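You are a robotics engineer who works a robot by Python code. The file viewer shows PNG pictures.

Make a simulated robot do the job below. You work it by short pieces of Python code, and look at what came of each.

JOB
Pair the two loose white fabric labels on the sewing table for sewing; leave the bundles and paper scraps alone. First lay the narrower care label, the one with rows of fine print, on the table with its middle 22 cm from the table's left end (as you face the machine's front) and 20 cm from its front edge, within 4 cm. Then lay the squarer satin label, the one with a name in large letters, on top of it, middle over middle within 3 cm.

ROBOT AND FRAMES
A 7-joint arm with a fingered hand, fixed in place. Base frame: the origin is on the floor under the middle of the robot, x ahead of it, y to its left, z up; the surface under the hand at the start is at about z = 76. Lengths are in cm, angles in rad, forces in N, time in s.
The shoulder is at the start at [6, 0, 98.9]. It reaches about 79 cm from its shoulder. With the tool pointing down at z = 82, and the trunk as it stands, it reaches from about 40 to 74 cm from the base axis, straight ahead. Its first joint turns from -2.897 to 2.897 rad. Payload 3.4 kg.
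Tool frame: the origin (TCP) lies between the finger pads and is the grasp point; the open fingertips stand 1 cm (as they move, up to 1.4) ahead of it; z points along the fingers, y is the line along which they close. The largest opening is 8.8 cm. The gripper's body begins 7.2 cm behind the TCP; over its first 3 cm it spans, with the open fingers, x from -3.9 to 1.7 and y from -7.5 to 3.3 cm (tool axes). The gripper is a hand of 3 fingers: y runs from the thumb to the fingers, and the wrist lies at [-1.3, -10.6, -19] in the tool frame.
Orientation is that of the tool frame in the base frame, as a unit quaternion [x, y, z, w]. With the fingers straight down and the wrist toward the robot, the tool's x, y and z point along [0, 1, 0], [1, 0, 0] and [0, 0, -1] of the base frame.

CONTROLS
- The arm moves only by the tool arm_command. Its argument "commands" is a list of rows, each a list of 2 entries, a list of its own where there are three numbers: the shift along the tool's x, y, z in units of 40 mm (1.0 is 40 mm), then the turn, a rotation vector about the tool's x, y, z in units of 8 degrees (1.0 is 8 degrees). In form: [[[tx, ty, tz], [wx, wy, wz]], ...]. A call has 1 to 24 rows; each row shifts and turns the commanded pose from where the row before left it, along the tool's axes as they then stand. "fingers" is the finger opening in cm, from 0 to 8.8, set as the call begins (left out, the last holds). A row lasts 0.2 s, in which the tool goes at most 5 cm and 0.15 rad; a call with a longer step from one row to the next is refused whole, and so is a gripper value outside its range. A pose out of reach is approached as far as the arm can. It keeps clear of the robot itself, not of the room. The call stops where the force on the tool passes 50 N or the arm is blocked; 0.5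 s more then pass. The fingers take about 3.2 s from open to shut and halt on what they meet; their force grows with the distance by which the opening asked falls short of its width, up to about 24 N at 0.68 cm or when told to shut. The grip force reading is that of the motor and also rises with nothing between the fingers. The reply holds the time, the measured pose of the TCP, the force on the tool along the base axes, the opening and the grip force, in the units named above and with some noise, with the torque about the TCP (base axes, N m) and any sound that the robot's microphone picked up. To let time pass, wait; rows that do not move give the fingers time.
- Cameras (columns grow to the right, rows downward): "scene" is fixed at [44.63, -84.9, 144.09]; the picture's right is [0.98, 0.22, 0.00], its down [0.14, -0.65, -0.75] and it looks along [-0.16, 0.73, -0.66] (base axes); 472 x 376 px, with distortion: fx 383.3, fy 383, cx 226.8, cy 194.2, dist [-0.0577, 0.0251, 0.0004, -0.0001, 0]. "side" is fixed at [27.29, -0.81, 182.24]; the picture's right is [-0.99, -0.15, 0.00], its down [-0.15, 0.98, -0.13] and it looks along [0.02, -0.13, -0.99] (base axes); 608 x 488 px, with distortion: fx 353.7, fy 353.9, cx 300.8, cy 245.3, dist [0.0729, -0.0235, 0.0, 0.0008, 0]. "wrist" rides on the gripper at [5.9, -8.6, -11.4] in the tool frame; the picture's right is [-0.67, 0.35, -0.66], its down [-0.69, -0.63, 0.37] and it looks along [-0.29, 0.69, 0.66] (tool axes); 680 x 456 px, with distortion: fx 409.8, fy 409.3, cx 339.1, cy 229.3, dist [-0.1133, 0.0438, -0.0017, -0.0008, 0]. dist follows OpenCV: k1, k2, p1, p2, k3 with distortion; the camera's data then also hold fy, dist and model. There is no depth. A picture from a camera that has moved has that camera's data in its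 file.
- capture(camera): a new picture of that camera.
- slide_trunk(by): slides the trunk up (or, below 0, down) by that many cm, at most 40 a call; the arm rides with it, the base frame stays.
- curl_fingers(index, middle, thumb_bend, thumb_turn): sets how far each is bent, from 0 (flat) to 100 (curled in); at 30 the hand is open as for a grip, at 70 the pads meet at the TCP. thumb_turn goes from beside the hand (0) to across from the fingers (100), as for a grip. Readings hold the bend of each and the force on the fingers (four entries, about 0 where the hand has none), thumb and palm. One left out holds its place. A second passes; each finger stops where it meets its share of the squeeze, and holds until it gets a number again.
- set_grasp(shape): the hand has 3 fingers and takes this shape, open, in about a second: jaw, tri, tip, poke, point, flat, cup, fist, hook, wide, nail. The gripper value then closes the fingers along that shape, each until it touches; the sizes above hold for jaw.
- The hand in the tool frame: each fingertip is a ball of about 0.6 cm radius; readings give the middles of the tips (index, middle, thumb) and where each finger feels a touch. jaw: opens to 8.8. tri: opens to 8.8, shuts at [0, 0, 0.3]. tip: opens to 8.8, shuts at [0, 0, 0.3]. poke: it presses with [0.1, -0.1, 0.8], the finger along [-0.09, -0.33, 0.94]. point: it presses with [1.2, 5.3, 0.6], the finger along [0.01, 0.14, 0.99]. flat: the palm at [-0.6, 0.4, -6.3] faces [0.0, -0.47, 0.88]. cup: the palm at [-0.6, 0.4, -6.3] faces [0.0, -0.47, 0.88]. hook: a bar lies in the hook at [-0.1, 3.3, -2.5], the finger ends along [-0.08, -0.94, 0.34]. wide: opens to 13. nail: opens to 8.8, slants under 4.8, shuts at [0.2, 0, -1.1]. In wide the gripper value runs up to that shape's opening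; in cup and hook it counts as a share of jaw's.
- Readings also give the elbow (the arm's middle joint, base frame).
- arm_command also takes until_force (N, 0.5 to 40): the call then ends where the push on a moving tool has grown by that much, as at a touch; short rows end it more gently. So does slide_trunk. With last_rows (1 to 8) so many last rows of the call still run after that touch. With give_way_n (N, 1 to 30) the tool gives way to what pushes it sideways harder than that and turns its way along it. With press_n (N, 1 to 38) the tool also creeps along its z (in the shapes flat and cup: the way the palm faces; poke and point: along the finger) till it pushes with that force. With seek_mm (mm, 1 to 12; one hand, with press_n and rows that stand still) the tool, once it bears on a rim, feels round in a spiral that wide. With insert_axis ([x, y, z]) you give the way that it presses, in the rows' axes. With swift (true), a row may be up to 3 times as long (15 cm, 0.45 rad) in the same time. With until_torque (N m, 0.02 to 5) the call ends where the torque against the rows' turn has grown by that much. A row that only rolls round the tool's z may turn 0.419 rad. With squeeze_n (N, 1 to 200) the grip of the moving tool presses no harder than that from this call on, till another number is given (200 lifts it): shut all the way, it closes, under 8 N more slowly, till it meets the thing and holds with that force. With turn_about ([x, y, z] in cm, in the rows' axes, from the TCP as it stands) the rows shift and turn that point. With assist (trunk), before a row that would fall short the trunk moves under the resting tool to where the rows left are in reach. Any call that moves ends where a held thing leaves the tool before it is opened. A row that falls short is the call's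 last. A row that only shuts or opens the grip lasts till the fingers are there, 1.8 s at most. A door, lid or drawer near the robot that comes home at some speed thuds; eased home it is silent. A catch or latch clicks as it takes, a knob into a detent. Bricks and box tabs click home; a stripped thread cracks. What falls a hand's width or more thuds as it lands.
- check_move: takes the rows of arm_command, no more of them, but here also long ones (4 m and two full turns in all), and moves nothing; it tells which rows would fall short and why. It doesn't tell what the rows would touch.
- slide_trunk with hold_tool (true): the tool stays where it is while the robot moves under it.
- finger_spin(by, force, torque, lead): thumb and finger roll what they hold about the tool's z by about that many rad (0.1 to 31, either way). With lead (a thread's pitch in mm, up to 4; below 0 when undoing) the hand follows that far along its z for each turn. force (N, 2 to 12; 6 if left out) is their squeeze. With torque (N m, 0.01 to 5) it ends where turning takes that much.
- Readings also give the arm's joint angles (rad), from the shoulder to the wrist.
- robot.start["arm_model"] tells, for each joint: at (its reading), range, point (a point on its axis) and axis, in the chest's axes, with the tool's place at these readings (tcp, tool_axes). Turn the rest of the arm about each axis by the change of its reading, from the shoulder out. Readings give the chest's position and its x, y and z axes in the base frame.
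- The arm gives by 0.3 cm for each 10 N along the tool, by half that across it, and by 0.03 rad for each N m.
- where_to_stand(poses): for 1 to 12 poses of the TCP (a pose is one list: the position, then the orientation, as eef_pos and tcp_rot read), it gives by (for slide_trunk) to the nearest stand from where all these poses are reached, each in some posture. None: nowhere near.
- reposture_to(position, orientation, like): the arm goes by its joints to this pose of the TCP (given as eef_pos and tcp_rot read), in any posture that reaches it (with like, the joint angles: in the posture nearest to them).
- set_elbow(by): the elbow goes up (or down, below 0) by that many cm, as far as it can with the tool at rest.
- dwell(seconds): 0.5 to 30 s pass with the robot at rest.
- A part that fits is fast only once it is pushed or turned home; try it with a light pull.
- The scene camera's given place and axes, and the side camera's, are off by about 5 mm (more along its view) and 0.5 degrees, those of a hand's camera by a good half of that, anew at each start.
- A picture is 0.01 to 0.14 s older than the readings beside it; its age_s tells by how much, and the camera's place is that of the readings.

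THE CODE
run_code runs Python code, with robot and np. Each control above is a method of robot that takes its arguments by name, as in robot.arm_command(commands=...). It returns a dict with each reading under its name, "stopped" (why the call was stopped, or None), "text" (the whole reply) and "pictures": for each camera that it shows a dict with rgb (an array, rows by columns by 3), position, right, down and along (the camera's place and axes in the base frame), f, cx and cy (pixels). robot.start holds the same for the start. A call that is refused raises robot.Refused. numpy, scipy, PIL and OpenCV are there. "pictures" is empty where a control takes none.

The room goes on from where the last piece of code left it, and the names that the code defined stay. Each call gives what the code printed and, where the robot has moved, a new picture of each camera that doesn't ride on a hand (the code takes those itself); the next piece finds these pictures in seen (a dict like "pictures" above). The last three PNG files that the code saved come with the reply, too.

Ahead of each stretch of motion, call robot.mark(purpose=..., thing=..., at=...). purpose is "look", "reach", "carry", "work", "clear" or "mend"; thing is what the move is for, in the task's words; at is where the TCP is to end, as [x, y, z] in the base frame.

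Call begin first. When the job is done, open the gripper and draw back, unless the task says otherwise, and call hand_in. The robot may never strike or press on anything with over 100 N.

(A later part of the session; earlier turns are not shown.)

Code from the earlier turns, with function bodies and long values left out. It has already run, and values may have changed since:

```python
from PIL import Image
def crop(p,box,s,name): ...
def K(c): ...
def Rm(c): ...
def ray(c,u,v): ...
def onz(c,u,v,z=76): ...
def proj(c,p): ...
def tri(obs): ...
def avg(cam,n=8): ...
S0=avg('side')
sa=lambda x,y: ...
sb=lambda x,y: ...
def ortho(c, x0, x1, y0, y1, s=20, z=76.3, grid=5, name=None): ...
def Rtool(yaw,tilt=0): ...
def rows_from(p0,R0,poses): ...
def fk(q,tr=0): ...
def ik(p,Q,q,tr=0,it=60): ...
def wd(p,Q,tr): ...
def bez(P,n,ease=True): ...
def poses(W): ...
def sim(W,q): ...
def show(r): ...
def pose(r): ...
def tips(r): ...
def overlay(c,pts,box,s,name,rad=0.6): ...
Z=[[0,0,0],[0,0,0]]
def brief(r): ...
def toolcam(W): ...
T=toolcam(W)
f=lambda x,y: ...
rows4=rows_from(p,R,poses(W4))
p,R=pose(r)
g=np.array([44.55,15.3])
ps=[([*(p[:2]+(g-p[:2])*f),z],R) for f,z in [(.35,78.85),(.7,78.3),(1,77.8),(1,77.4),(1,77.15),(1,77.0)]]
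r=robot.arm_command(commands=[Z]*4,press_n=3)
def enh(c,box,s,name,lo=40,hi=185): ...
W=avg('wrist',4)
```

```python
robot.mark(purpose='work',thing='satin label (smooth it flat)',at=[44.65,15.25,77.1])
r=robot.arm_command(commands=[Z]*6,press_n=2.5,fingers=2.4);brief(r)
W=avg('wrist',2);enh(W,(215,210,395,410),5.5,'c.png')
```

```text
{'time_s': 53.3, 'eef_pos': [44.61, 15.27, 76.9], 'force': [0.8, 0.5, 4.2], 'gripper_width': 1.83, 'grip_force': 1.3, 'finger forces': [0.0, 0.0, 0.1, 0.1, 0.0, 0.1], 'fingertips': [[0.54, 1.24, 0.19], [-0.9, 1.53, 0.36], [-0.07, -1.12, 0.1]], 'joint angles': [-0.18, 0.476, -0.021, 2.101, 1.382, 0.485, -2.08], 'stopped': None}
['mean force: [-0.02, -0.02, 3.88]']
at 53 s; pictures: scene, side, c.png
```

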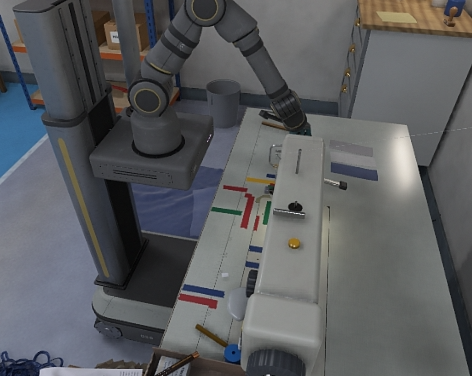

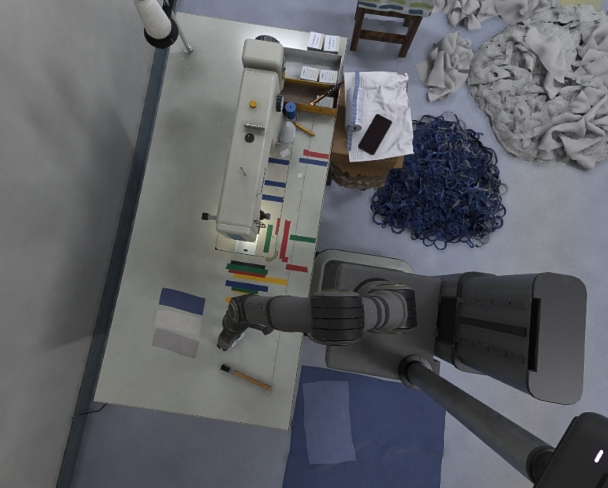

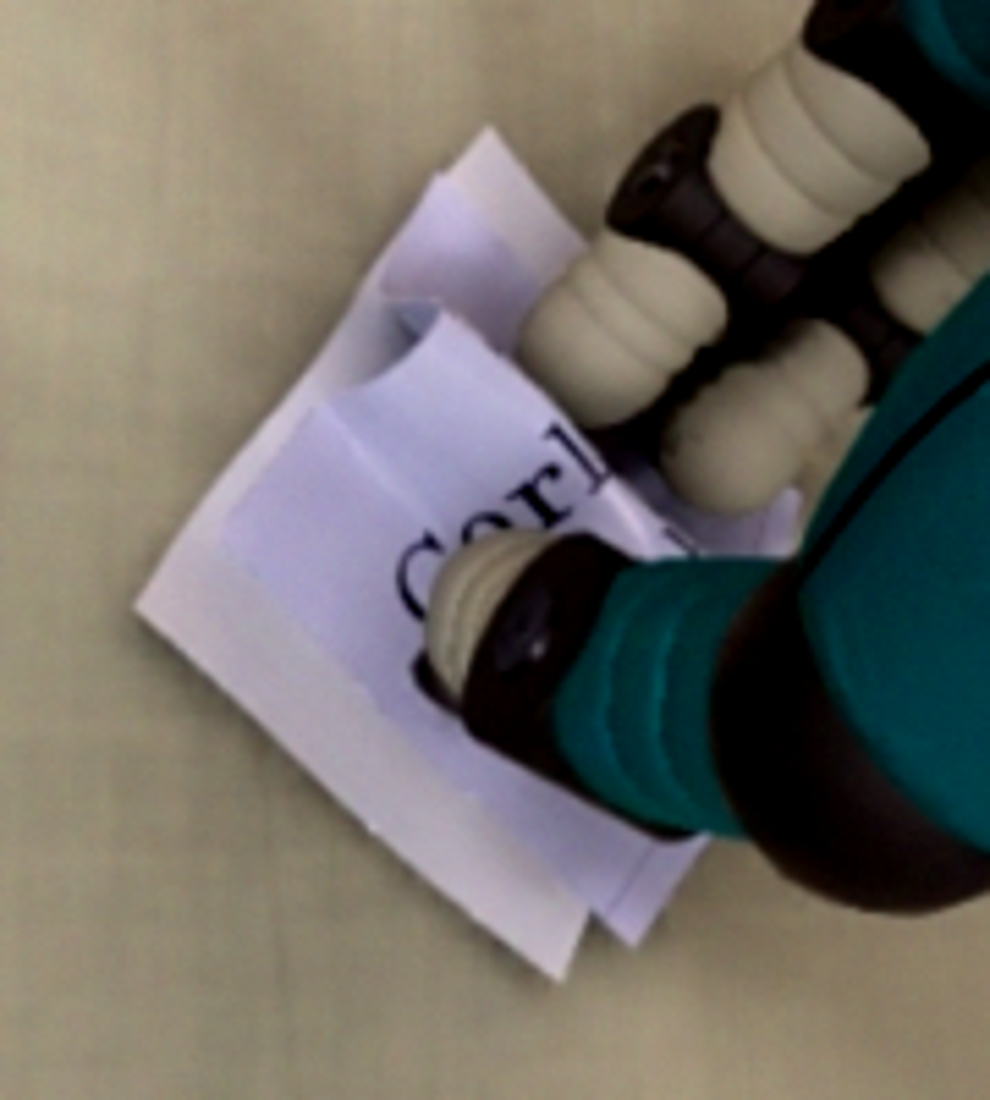

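```python
r=robot.arm_command(commands=[Z]*4,press_n=2.5,fingers=3.2);brief(r)
W=avg('wrist',2);enh(W,(215,210,395,410),5.5,'c.png')
```

```text
{'time_s': 55.5, 'eef_pos': [44.57, 15.3, 76.94], 'force': [0.8, 0.2, 0.8], 'gripper_width': 2.5, 'grip_force': 1.7, 'finger forces': [0.1, 0.0, 0.1, 0.1, 0.0, 0.0], 'fingertips': [[0.42, 1.6, 0.33], [-0.93, 1.89, 0.31], [-0.05, -1.38, 0.11]], 'joint angles': [-0.182, 0.475, -0.021, 2.101, 1.379, 0.483, -2.073], 'stopped': None}
['mean force: [-0.35, -0.31, 2.56]']
at 56 s; pictures: scene, side, c.png
```

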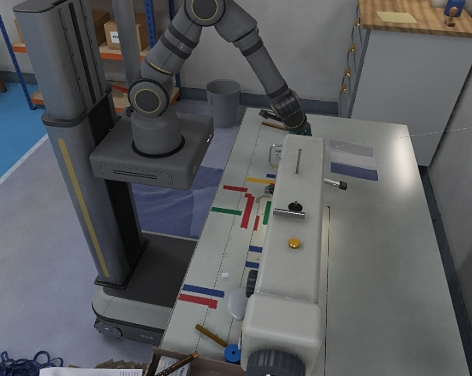

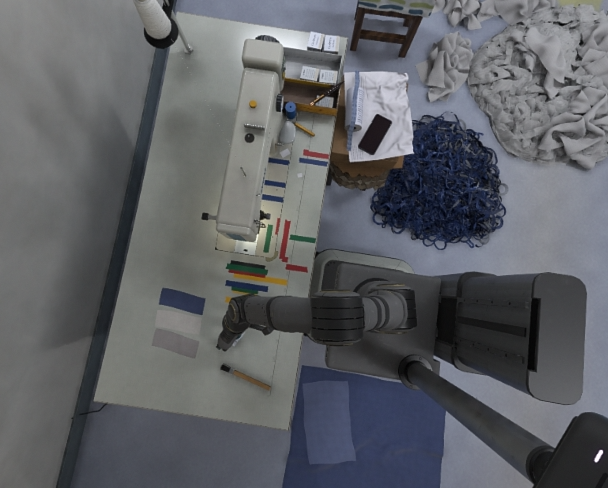

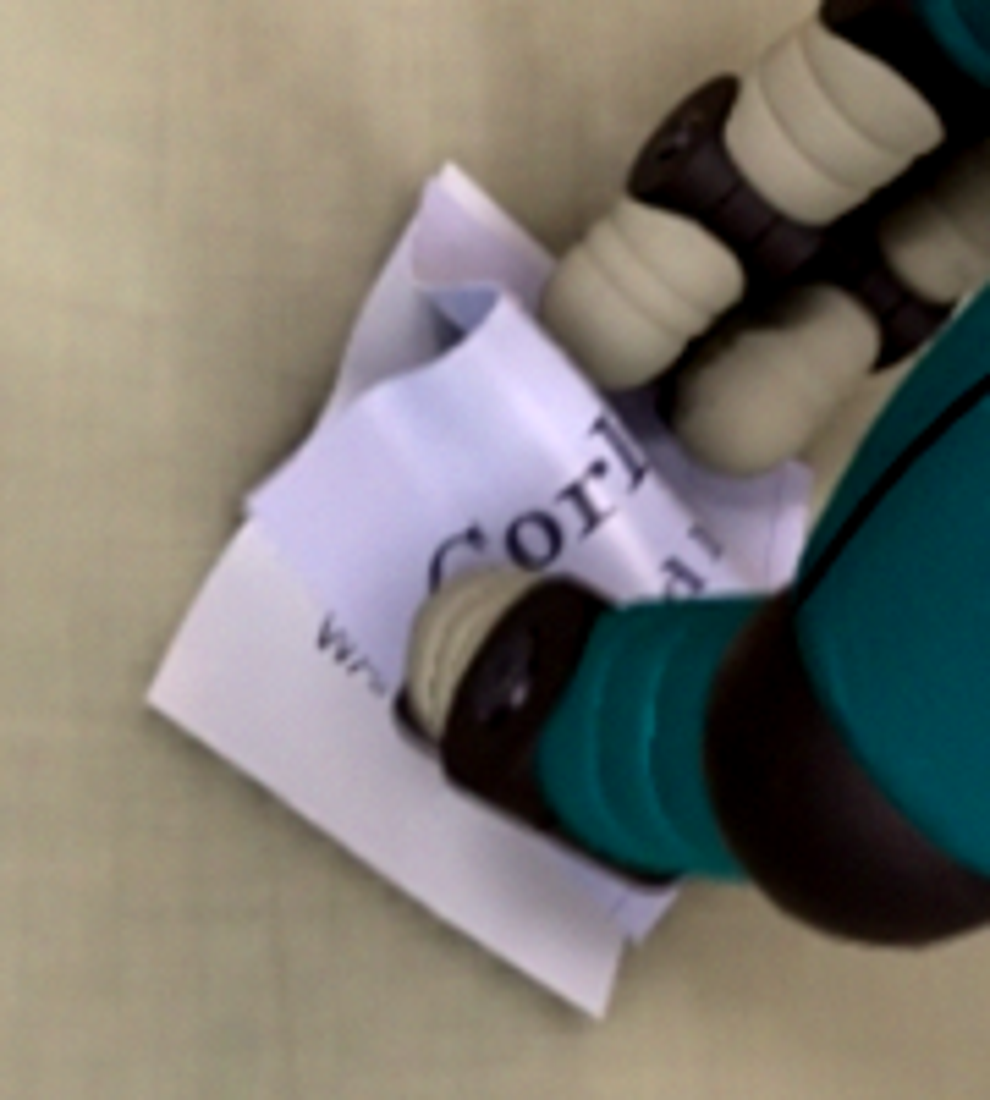

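```python
W=avg('wrist',4);enh(W,(230,225,380,405),6.5,'c.png')
f=lambda x,y:(215+(x+.5)/5.5-.5,210+(y+.5)/5.5-.5)
for n,a in [('s farL',(428,182)),('s farR',(808,463)),('s nearL',(243,503)),('s nearR',(640,943)),('ridgeL',(502,290)),('valleyL',(415,280)),('ridgeR',(750,600)),('c farL',(450,160)),('c nearL',(146,700)),('c nearR',(603,1020)),('s edge',(390,690))]:
    print(n,onz(T,*f(*a),1.1),onz(T,*f(*a),0.2))
S=avg('side',6);crop(S,(195,315,265,385),12,'b.png')
```

```text
s farL [2.01 2.   1.1 ] [2.29 1.23 0.2 ]
s farR [-2.01  2.64  1.1 ] [-1.44  1.83  0.2 ]
s nearL [ 1.87 -1.09  1.1 ] [ 2.16 -1.63  0.2 ]
s nearR [-2.29 -1.68  1.1 ] [-1.7  -2.18  0.2 ]
ridgeL [1.06 1.74 1.1 ] [1.41 0.99 0.2 ]
valleyL [1.69 1.24 1.1 ] [1.99 0.53 0.2 ]
ridgeR [-2.01  1.2   1.1 ] [-1.44  0.49  0.2 ]
c farL [1.96 2.3  1.1 ] [2.24 1.52 0.2 ]
c nearL [ 1.71 -2.58  1.1 ] [ 2.01 -3.02  0.2 ]
c nearR [-2.26 -2.3   1.1 ] [-1.67 -2.76  0.2 ]
s edge [ 0.3  -1.43  1.1 ] [ 0.71 -1.94  0.2 ]
at 56 s; pictures: c.png, b.png
```

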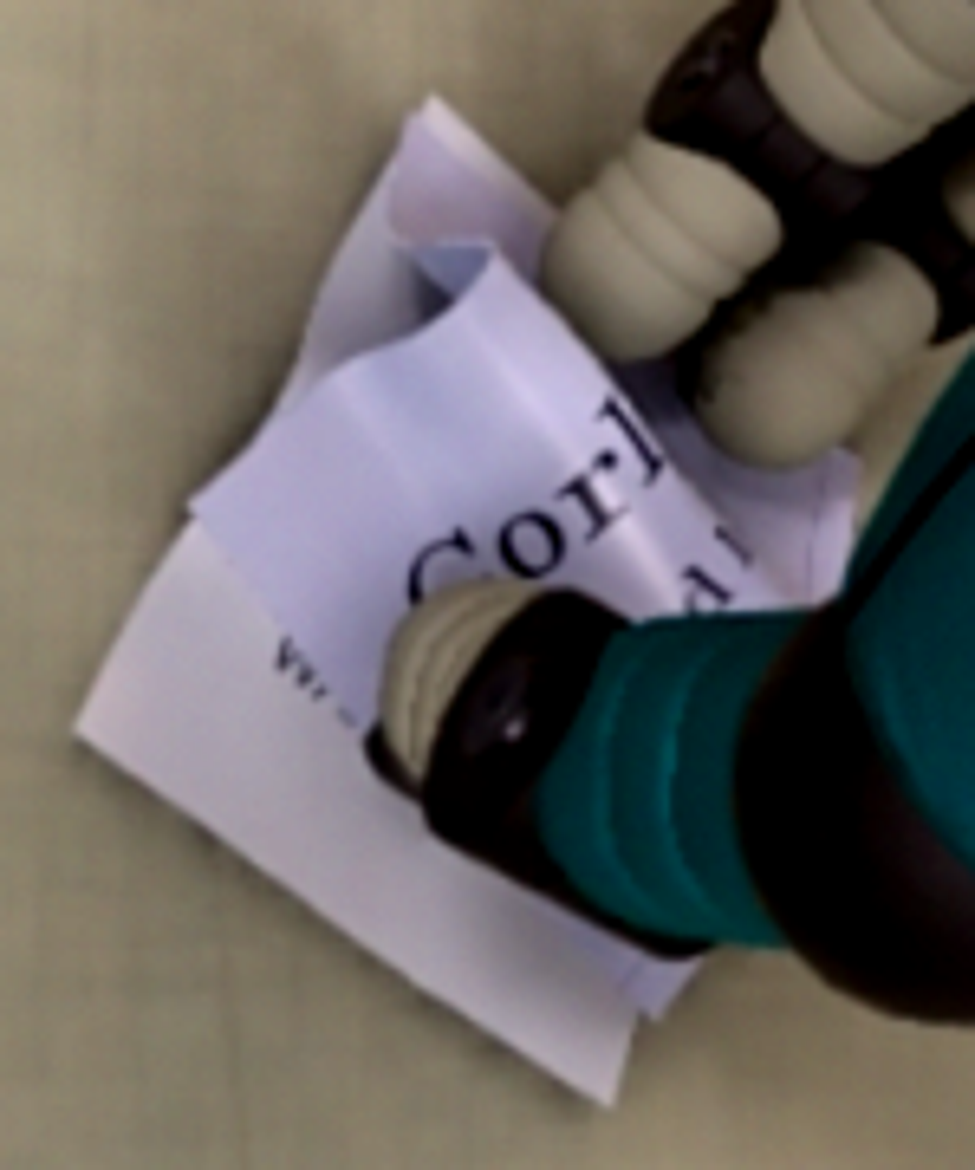

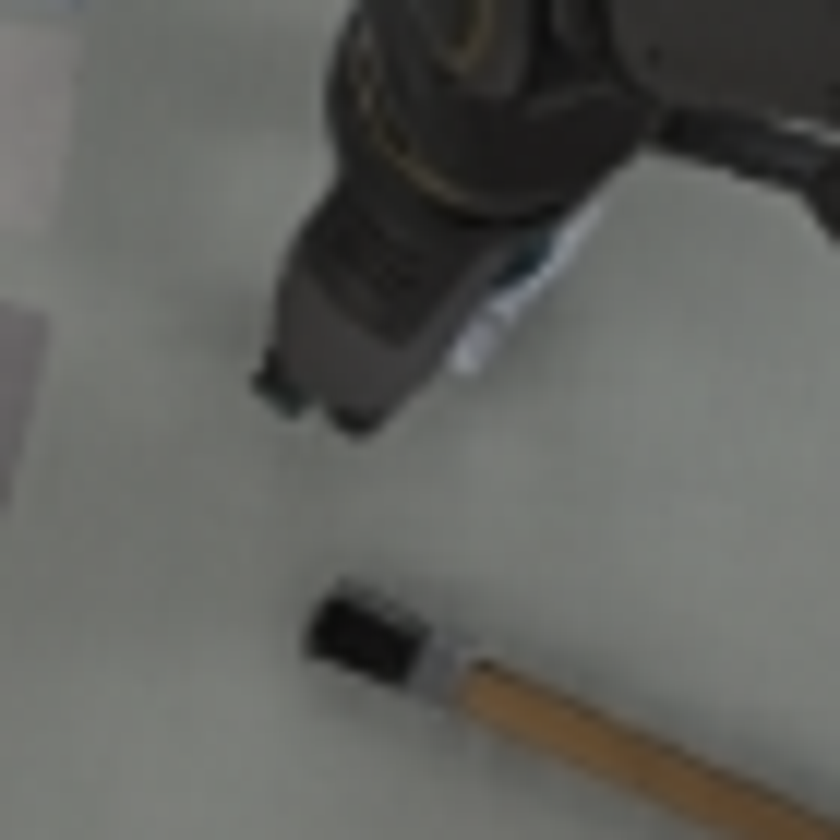

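```python
p,R=pose(r)
r=robot.arm_command(commands=rows_from(p,R,[([p[0],p[1],77.4],R),([p[0],p[1],78.0],R),([p[0],p[1],78.4],R)]),fingers=2.4);brief(r)
W=avg('wrist',4);WD=W;enh(W,(205,215,375,415),5.5,'c.png')
S=avg('side',6);crop(S,(195,315,265,385),12,'b.png')
```

```text
{'time_s': 56.7, 'eef_pos': [44.57, 15.37, 78.47], 'force': [0.4, 0.4, -0.4], 'gripper_width': 2.59, 'grip_force': 0.0, 'finger forces': [0.0, 0.1, 0.0, 0.1, 0.0, 0.1], 'fingertips': [[0.5, 1.78, 0.32], [-0.93, 1.89, 0.31], [-0.02, -1.76, 0.26]], 'joint angles': [-0.199, 0.431, -0.038, 2.105, 1.311, 0.497, -1.993], 'stopped': None}
at 57 s; pictures: scene, side, c.png, b.png
```

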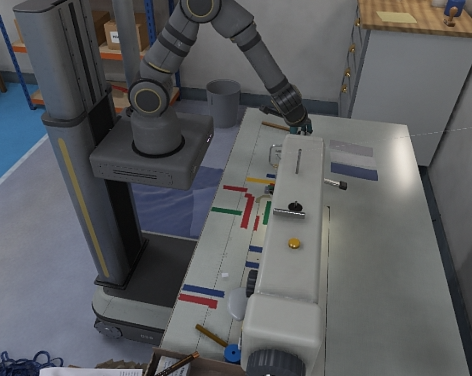

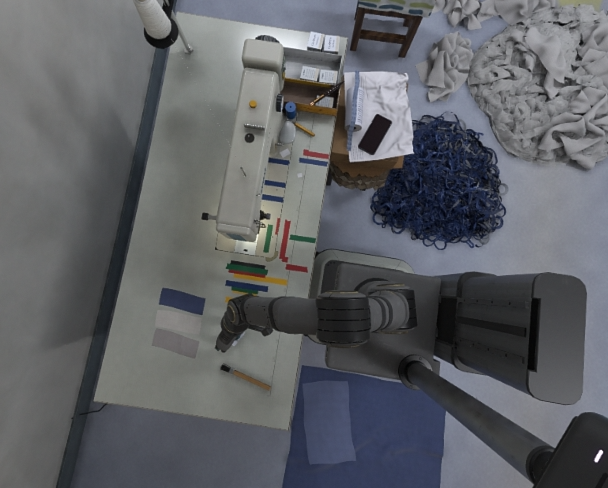

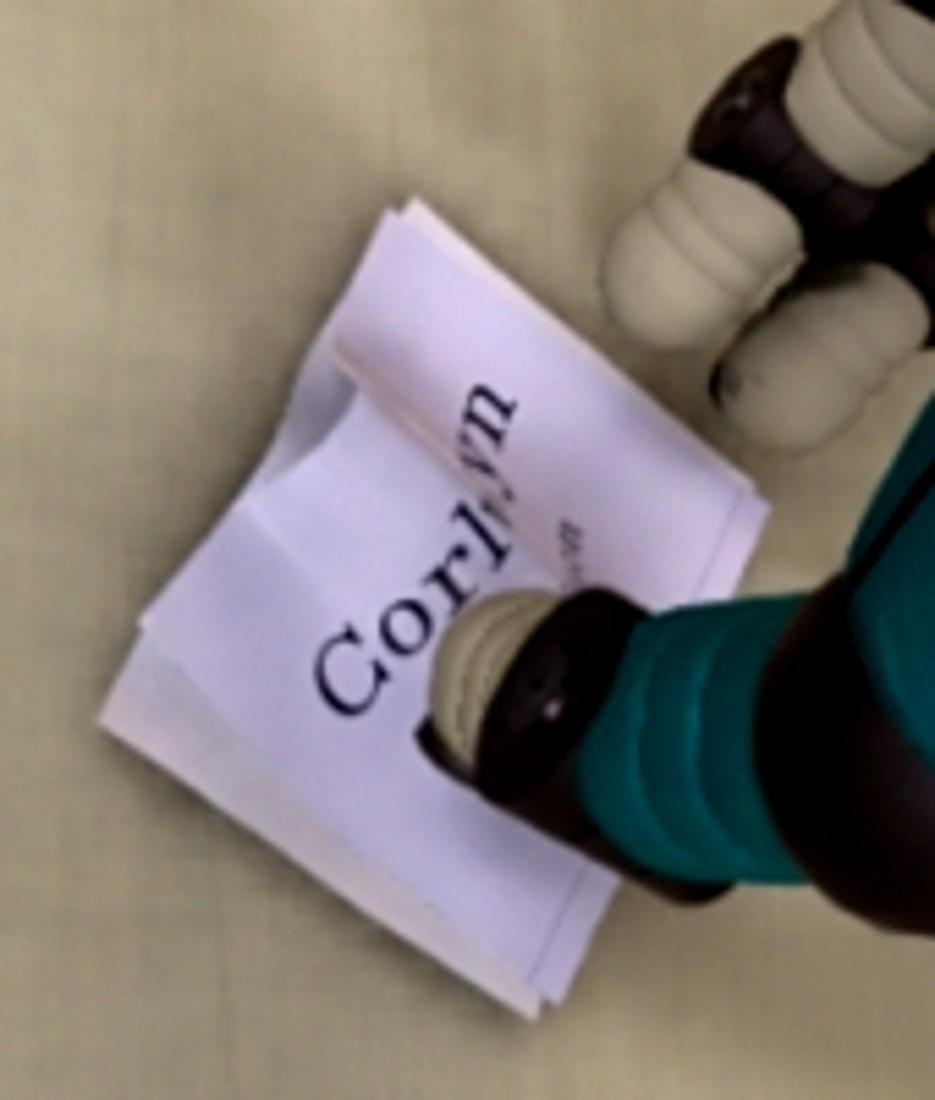

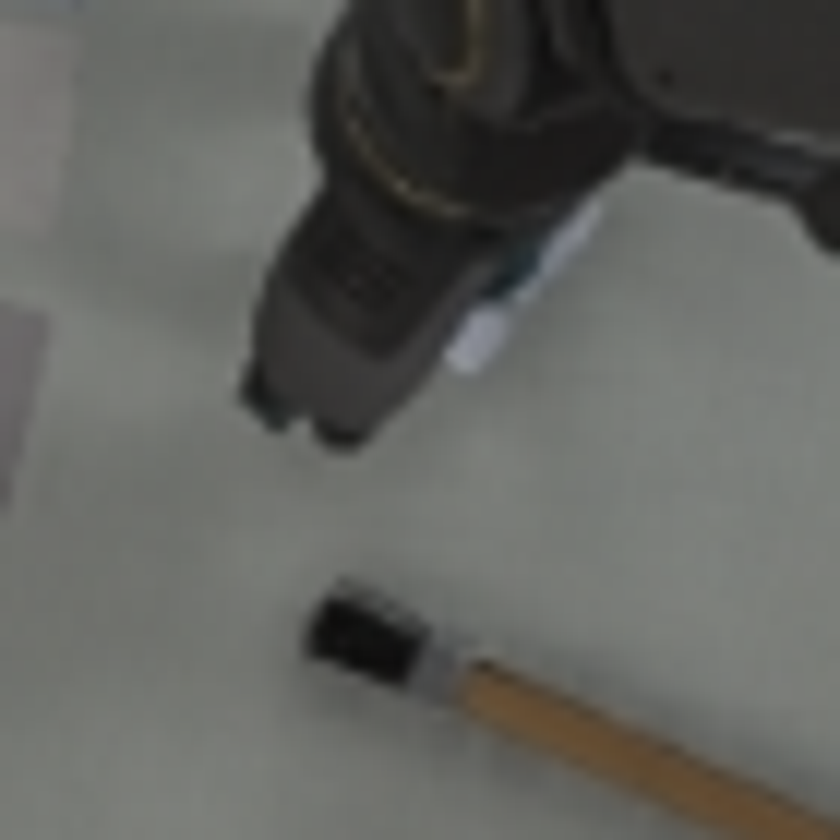

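```python
f=lambda x,y:(205+(x+.5)/5.5-.5,215+(y+.5)/5.5-.5)
def quad(pts,z):
    cs=np.array([onz(WD,*f(*a),z) for a in pts]);x,y=cs[:,0],cs[:,1]
    return cs.mean(0),np.linalg.norm(cs-np.roll(cs,1,0),axis=1),abs(x@np.roll(y,1)-y@np.roll(x,1))/2
print('satin',quad([(390,208),(771,506),(558,1005),(138,622)],76.0))
print('care',quad([(414,196),(755,482),(534,1023),(97,720)],75.95))
W=avg('wrist',4);ortho(W,39,51,9,22,70,z=75.95,grid=1,name='a.png')
```

```text
satin (array([44.64, 15.24, 76.  ]), array([4.  , 4.26, 4.69, 4.19]), np.float64(18.310164083334712))
care (array([44.57, 15.14, 75.95]), array([4.98, 3.91, 5.01, 3.95]), np.float64(19.632099191506086))
at 57 s; pictures: a.png
```

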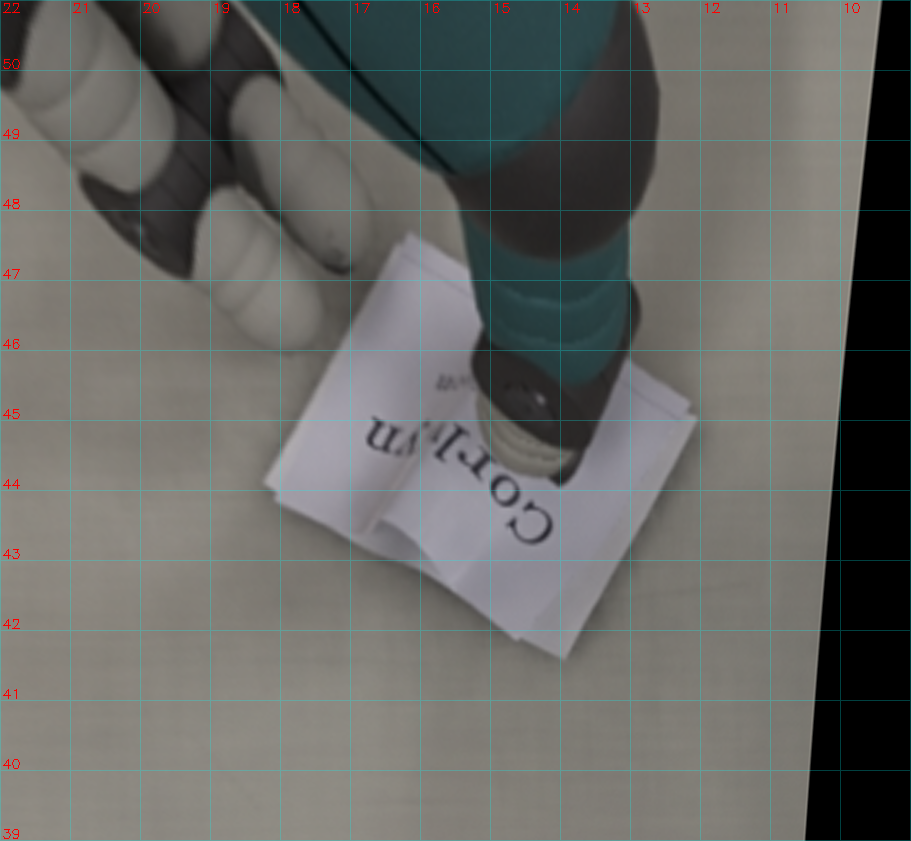

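```python
p,R=pose(r)
robot.mark(purpose='clear',thing='satin label',at=[41,5,95])
W5=bez([[*p,57],[p[0],p[1],87,57],[41,5,95,57]],10)
r=robot.arm_command(commands=rows_from(p,R,poses(W5)),fingers=8.8);brief(r)
W=avg('wrist',4);u,v=proj(W,[44.6,15.2,76])[0];print(u,v)
enh(W,(int(u)-70,int(v)-70,int(u)+70,int(v)+70),6,'c.png',hi=210)
S=avg('side',8);ortho(S,22,56,-2,40,24,z=76.3,grid=2,name='b.png')
a=ortho(S0,22,72,-84,40,10,grid=0);b=ortho(S,22,72,-84,40,10,grid=0);Image.fromarray(np.vstack([a,b])).save('a.png')
```

```text
{'time_s': 59.2, 'eef_pos': [41.0, 4.81, 95.19], 'force': [-0.1, 0.2, -0.2], 'gripper_width': 8.08, 'grip_force': 0.0, 'finger forces': [0.0, 0.0, 0.0, 0.1, 0.0, 0.0], 'fingertips': [[0.49, 4.92, 0.16], [-0.79, 4.92, 0.25], [-0.01, -5.0, 0.15]], 'joint angles': [-0.117, -0.08, -0.267, 2.115, 0.717, 0.942, -1.531], 'stopped': None}
208.10219523213013 242.03965594087833
at 61 s; pictures: scene, side, c.png, b.png, a.png
```

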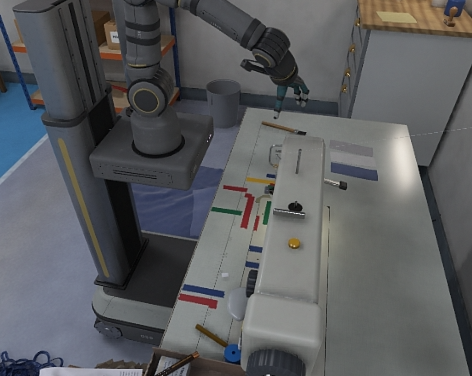

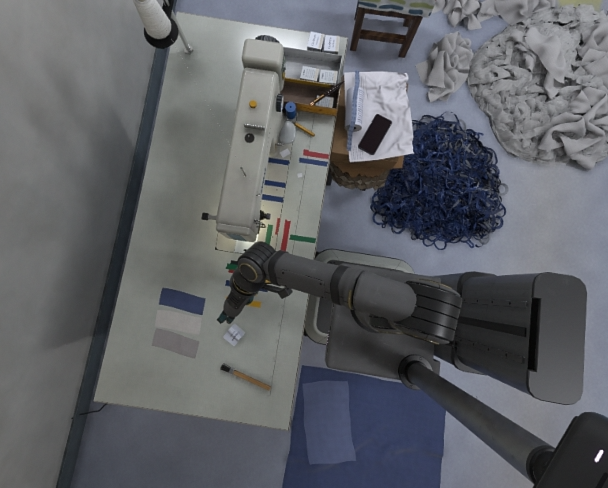

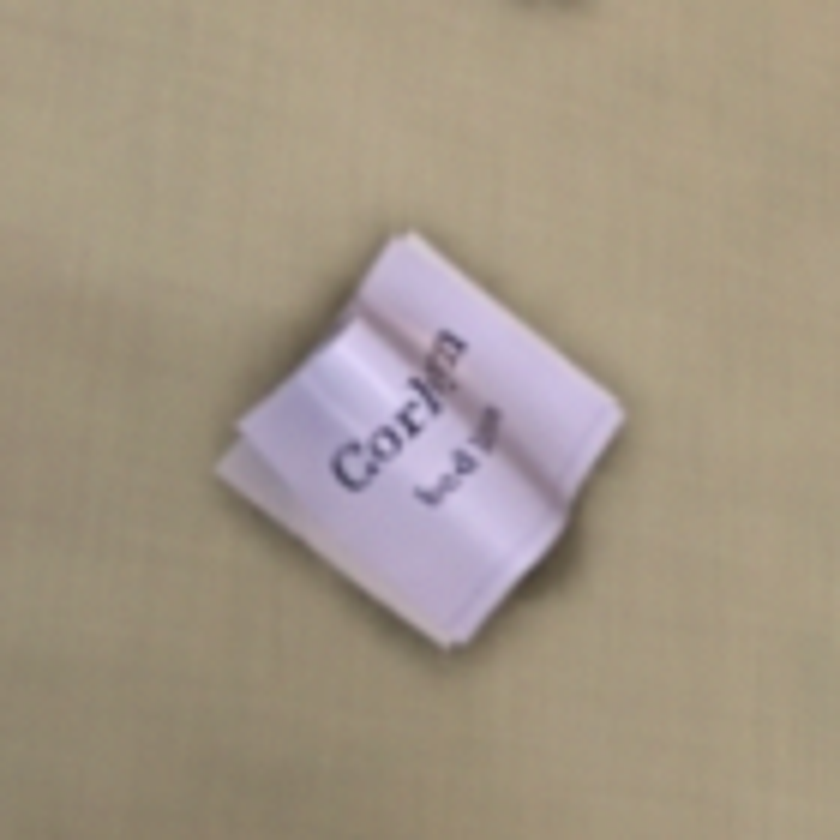

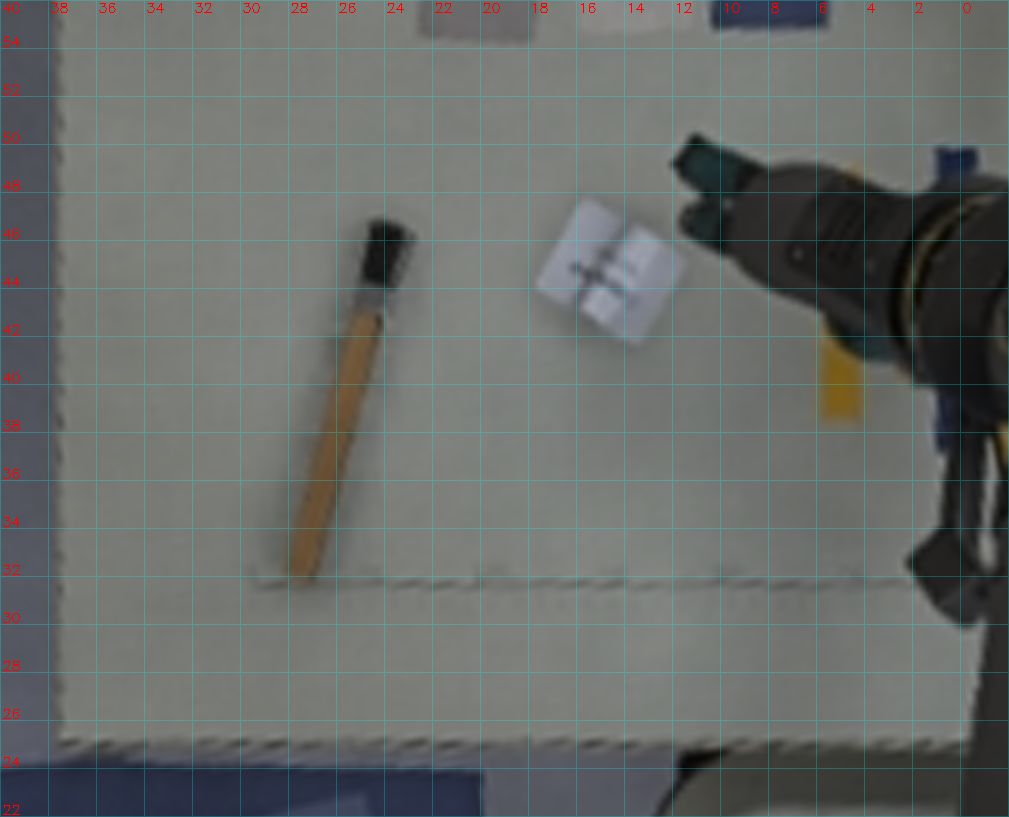

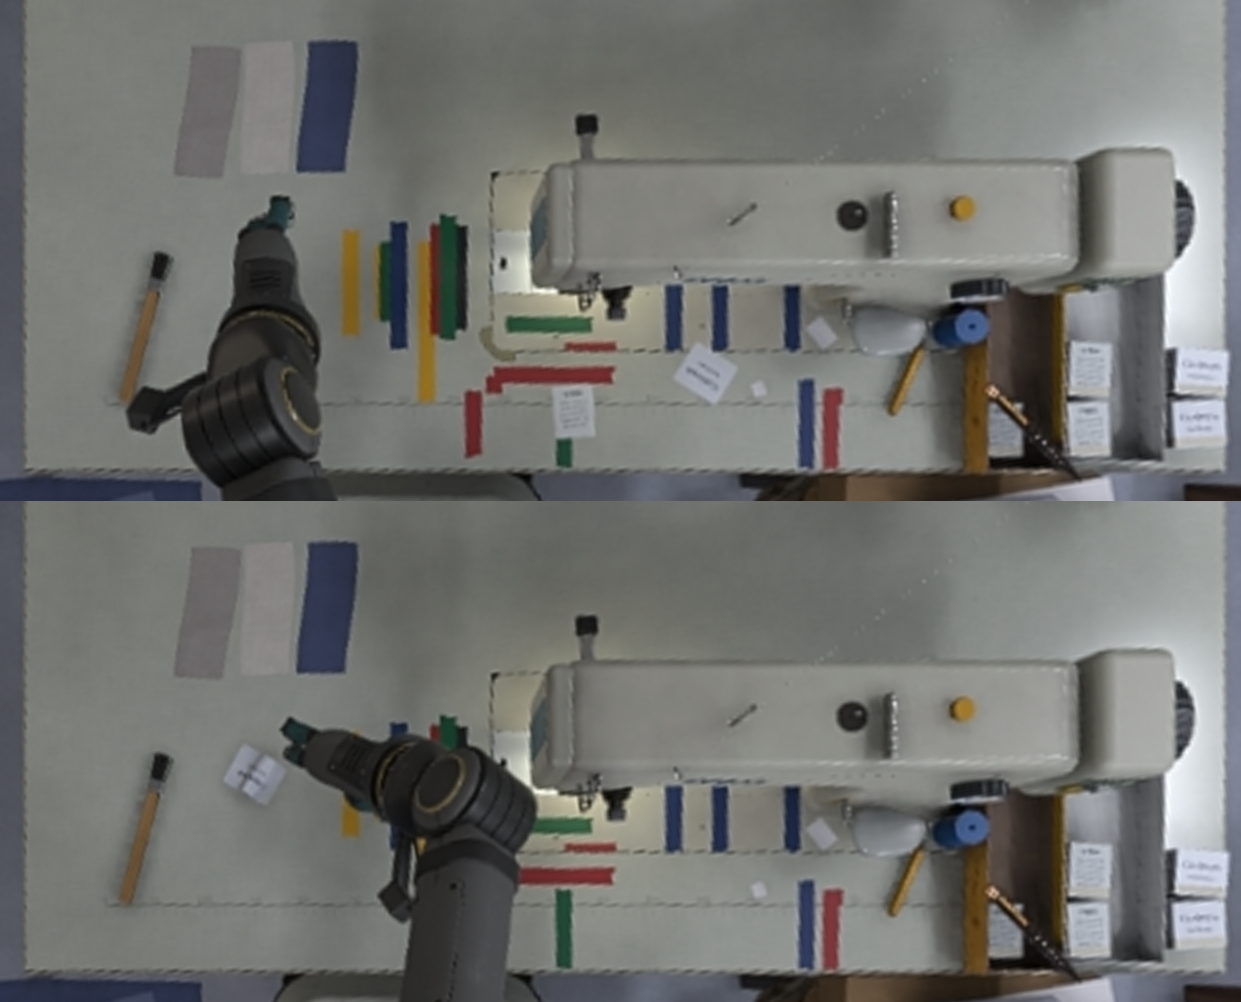

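Request:
hand_in()

```text
Handed in.
```

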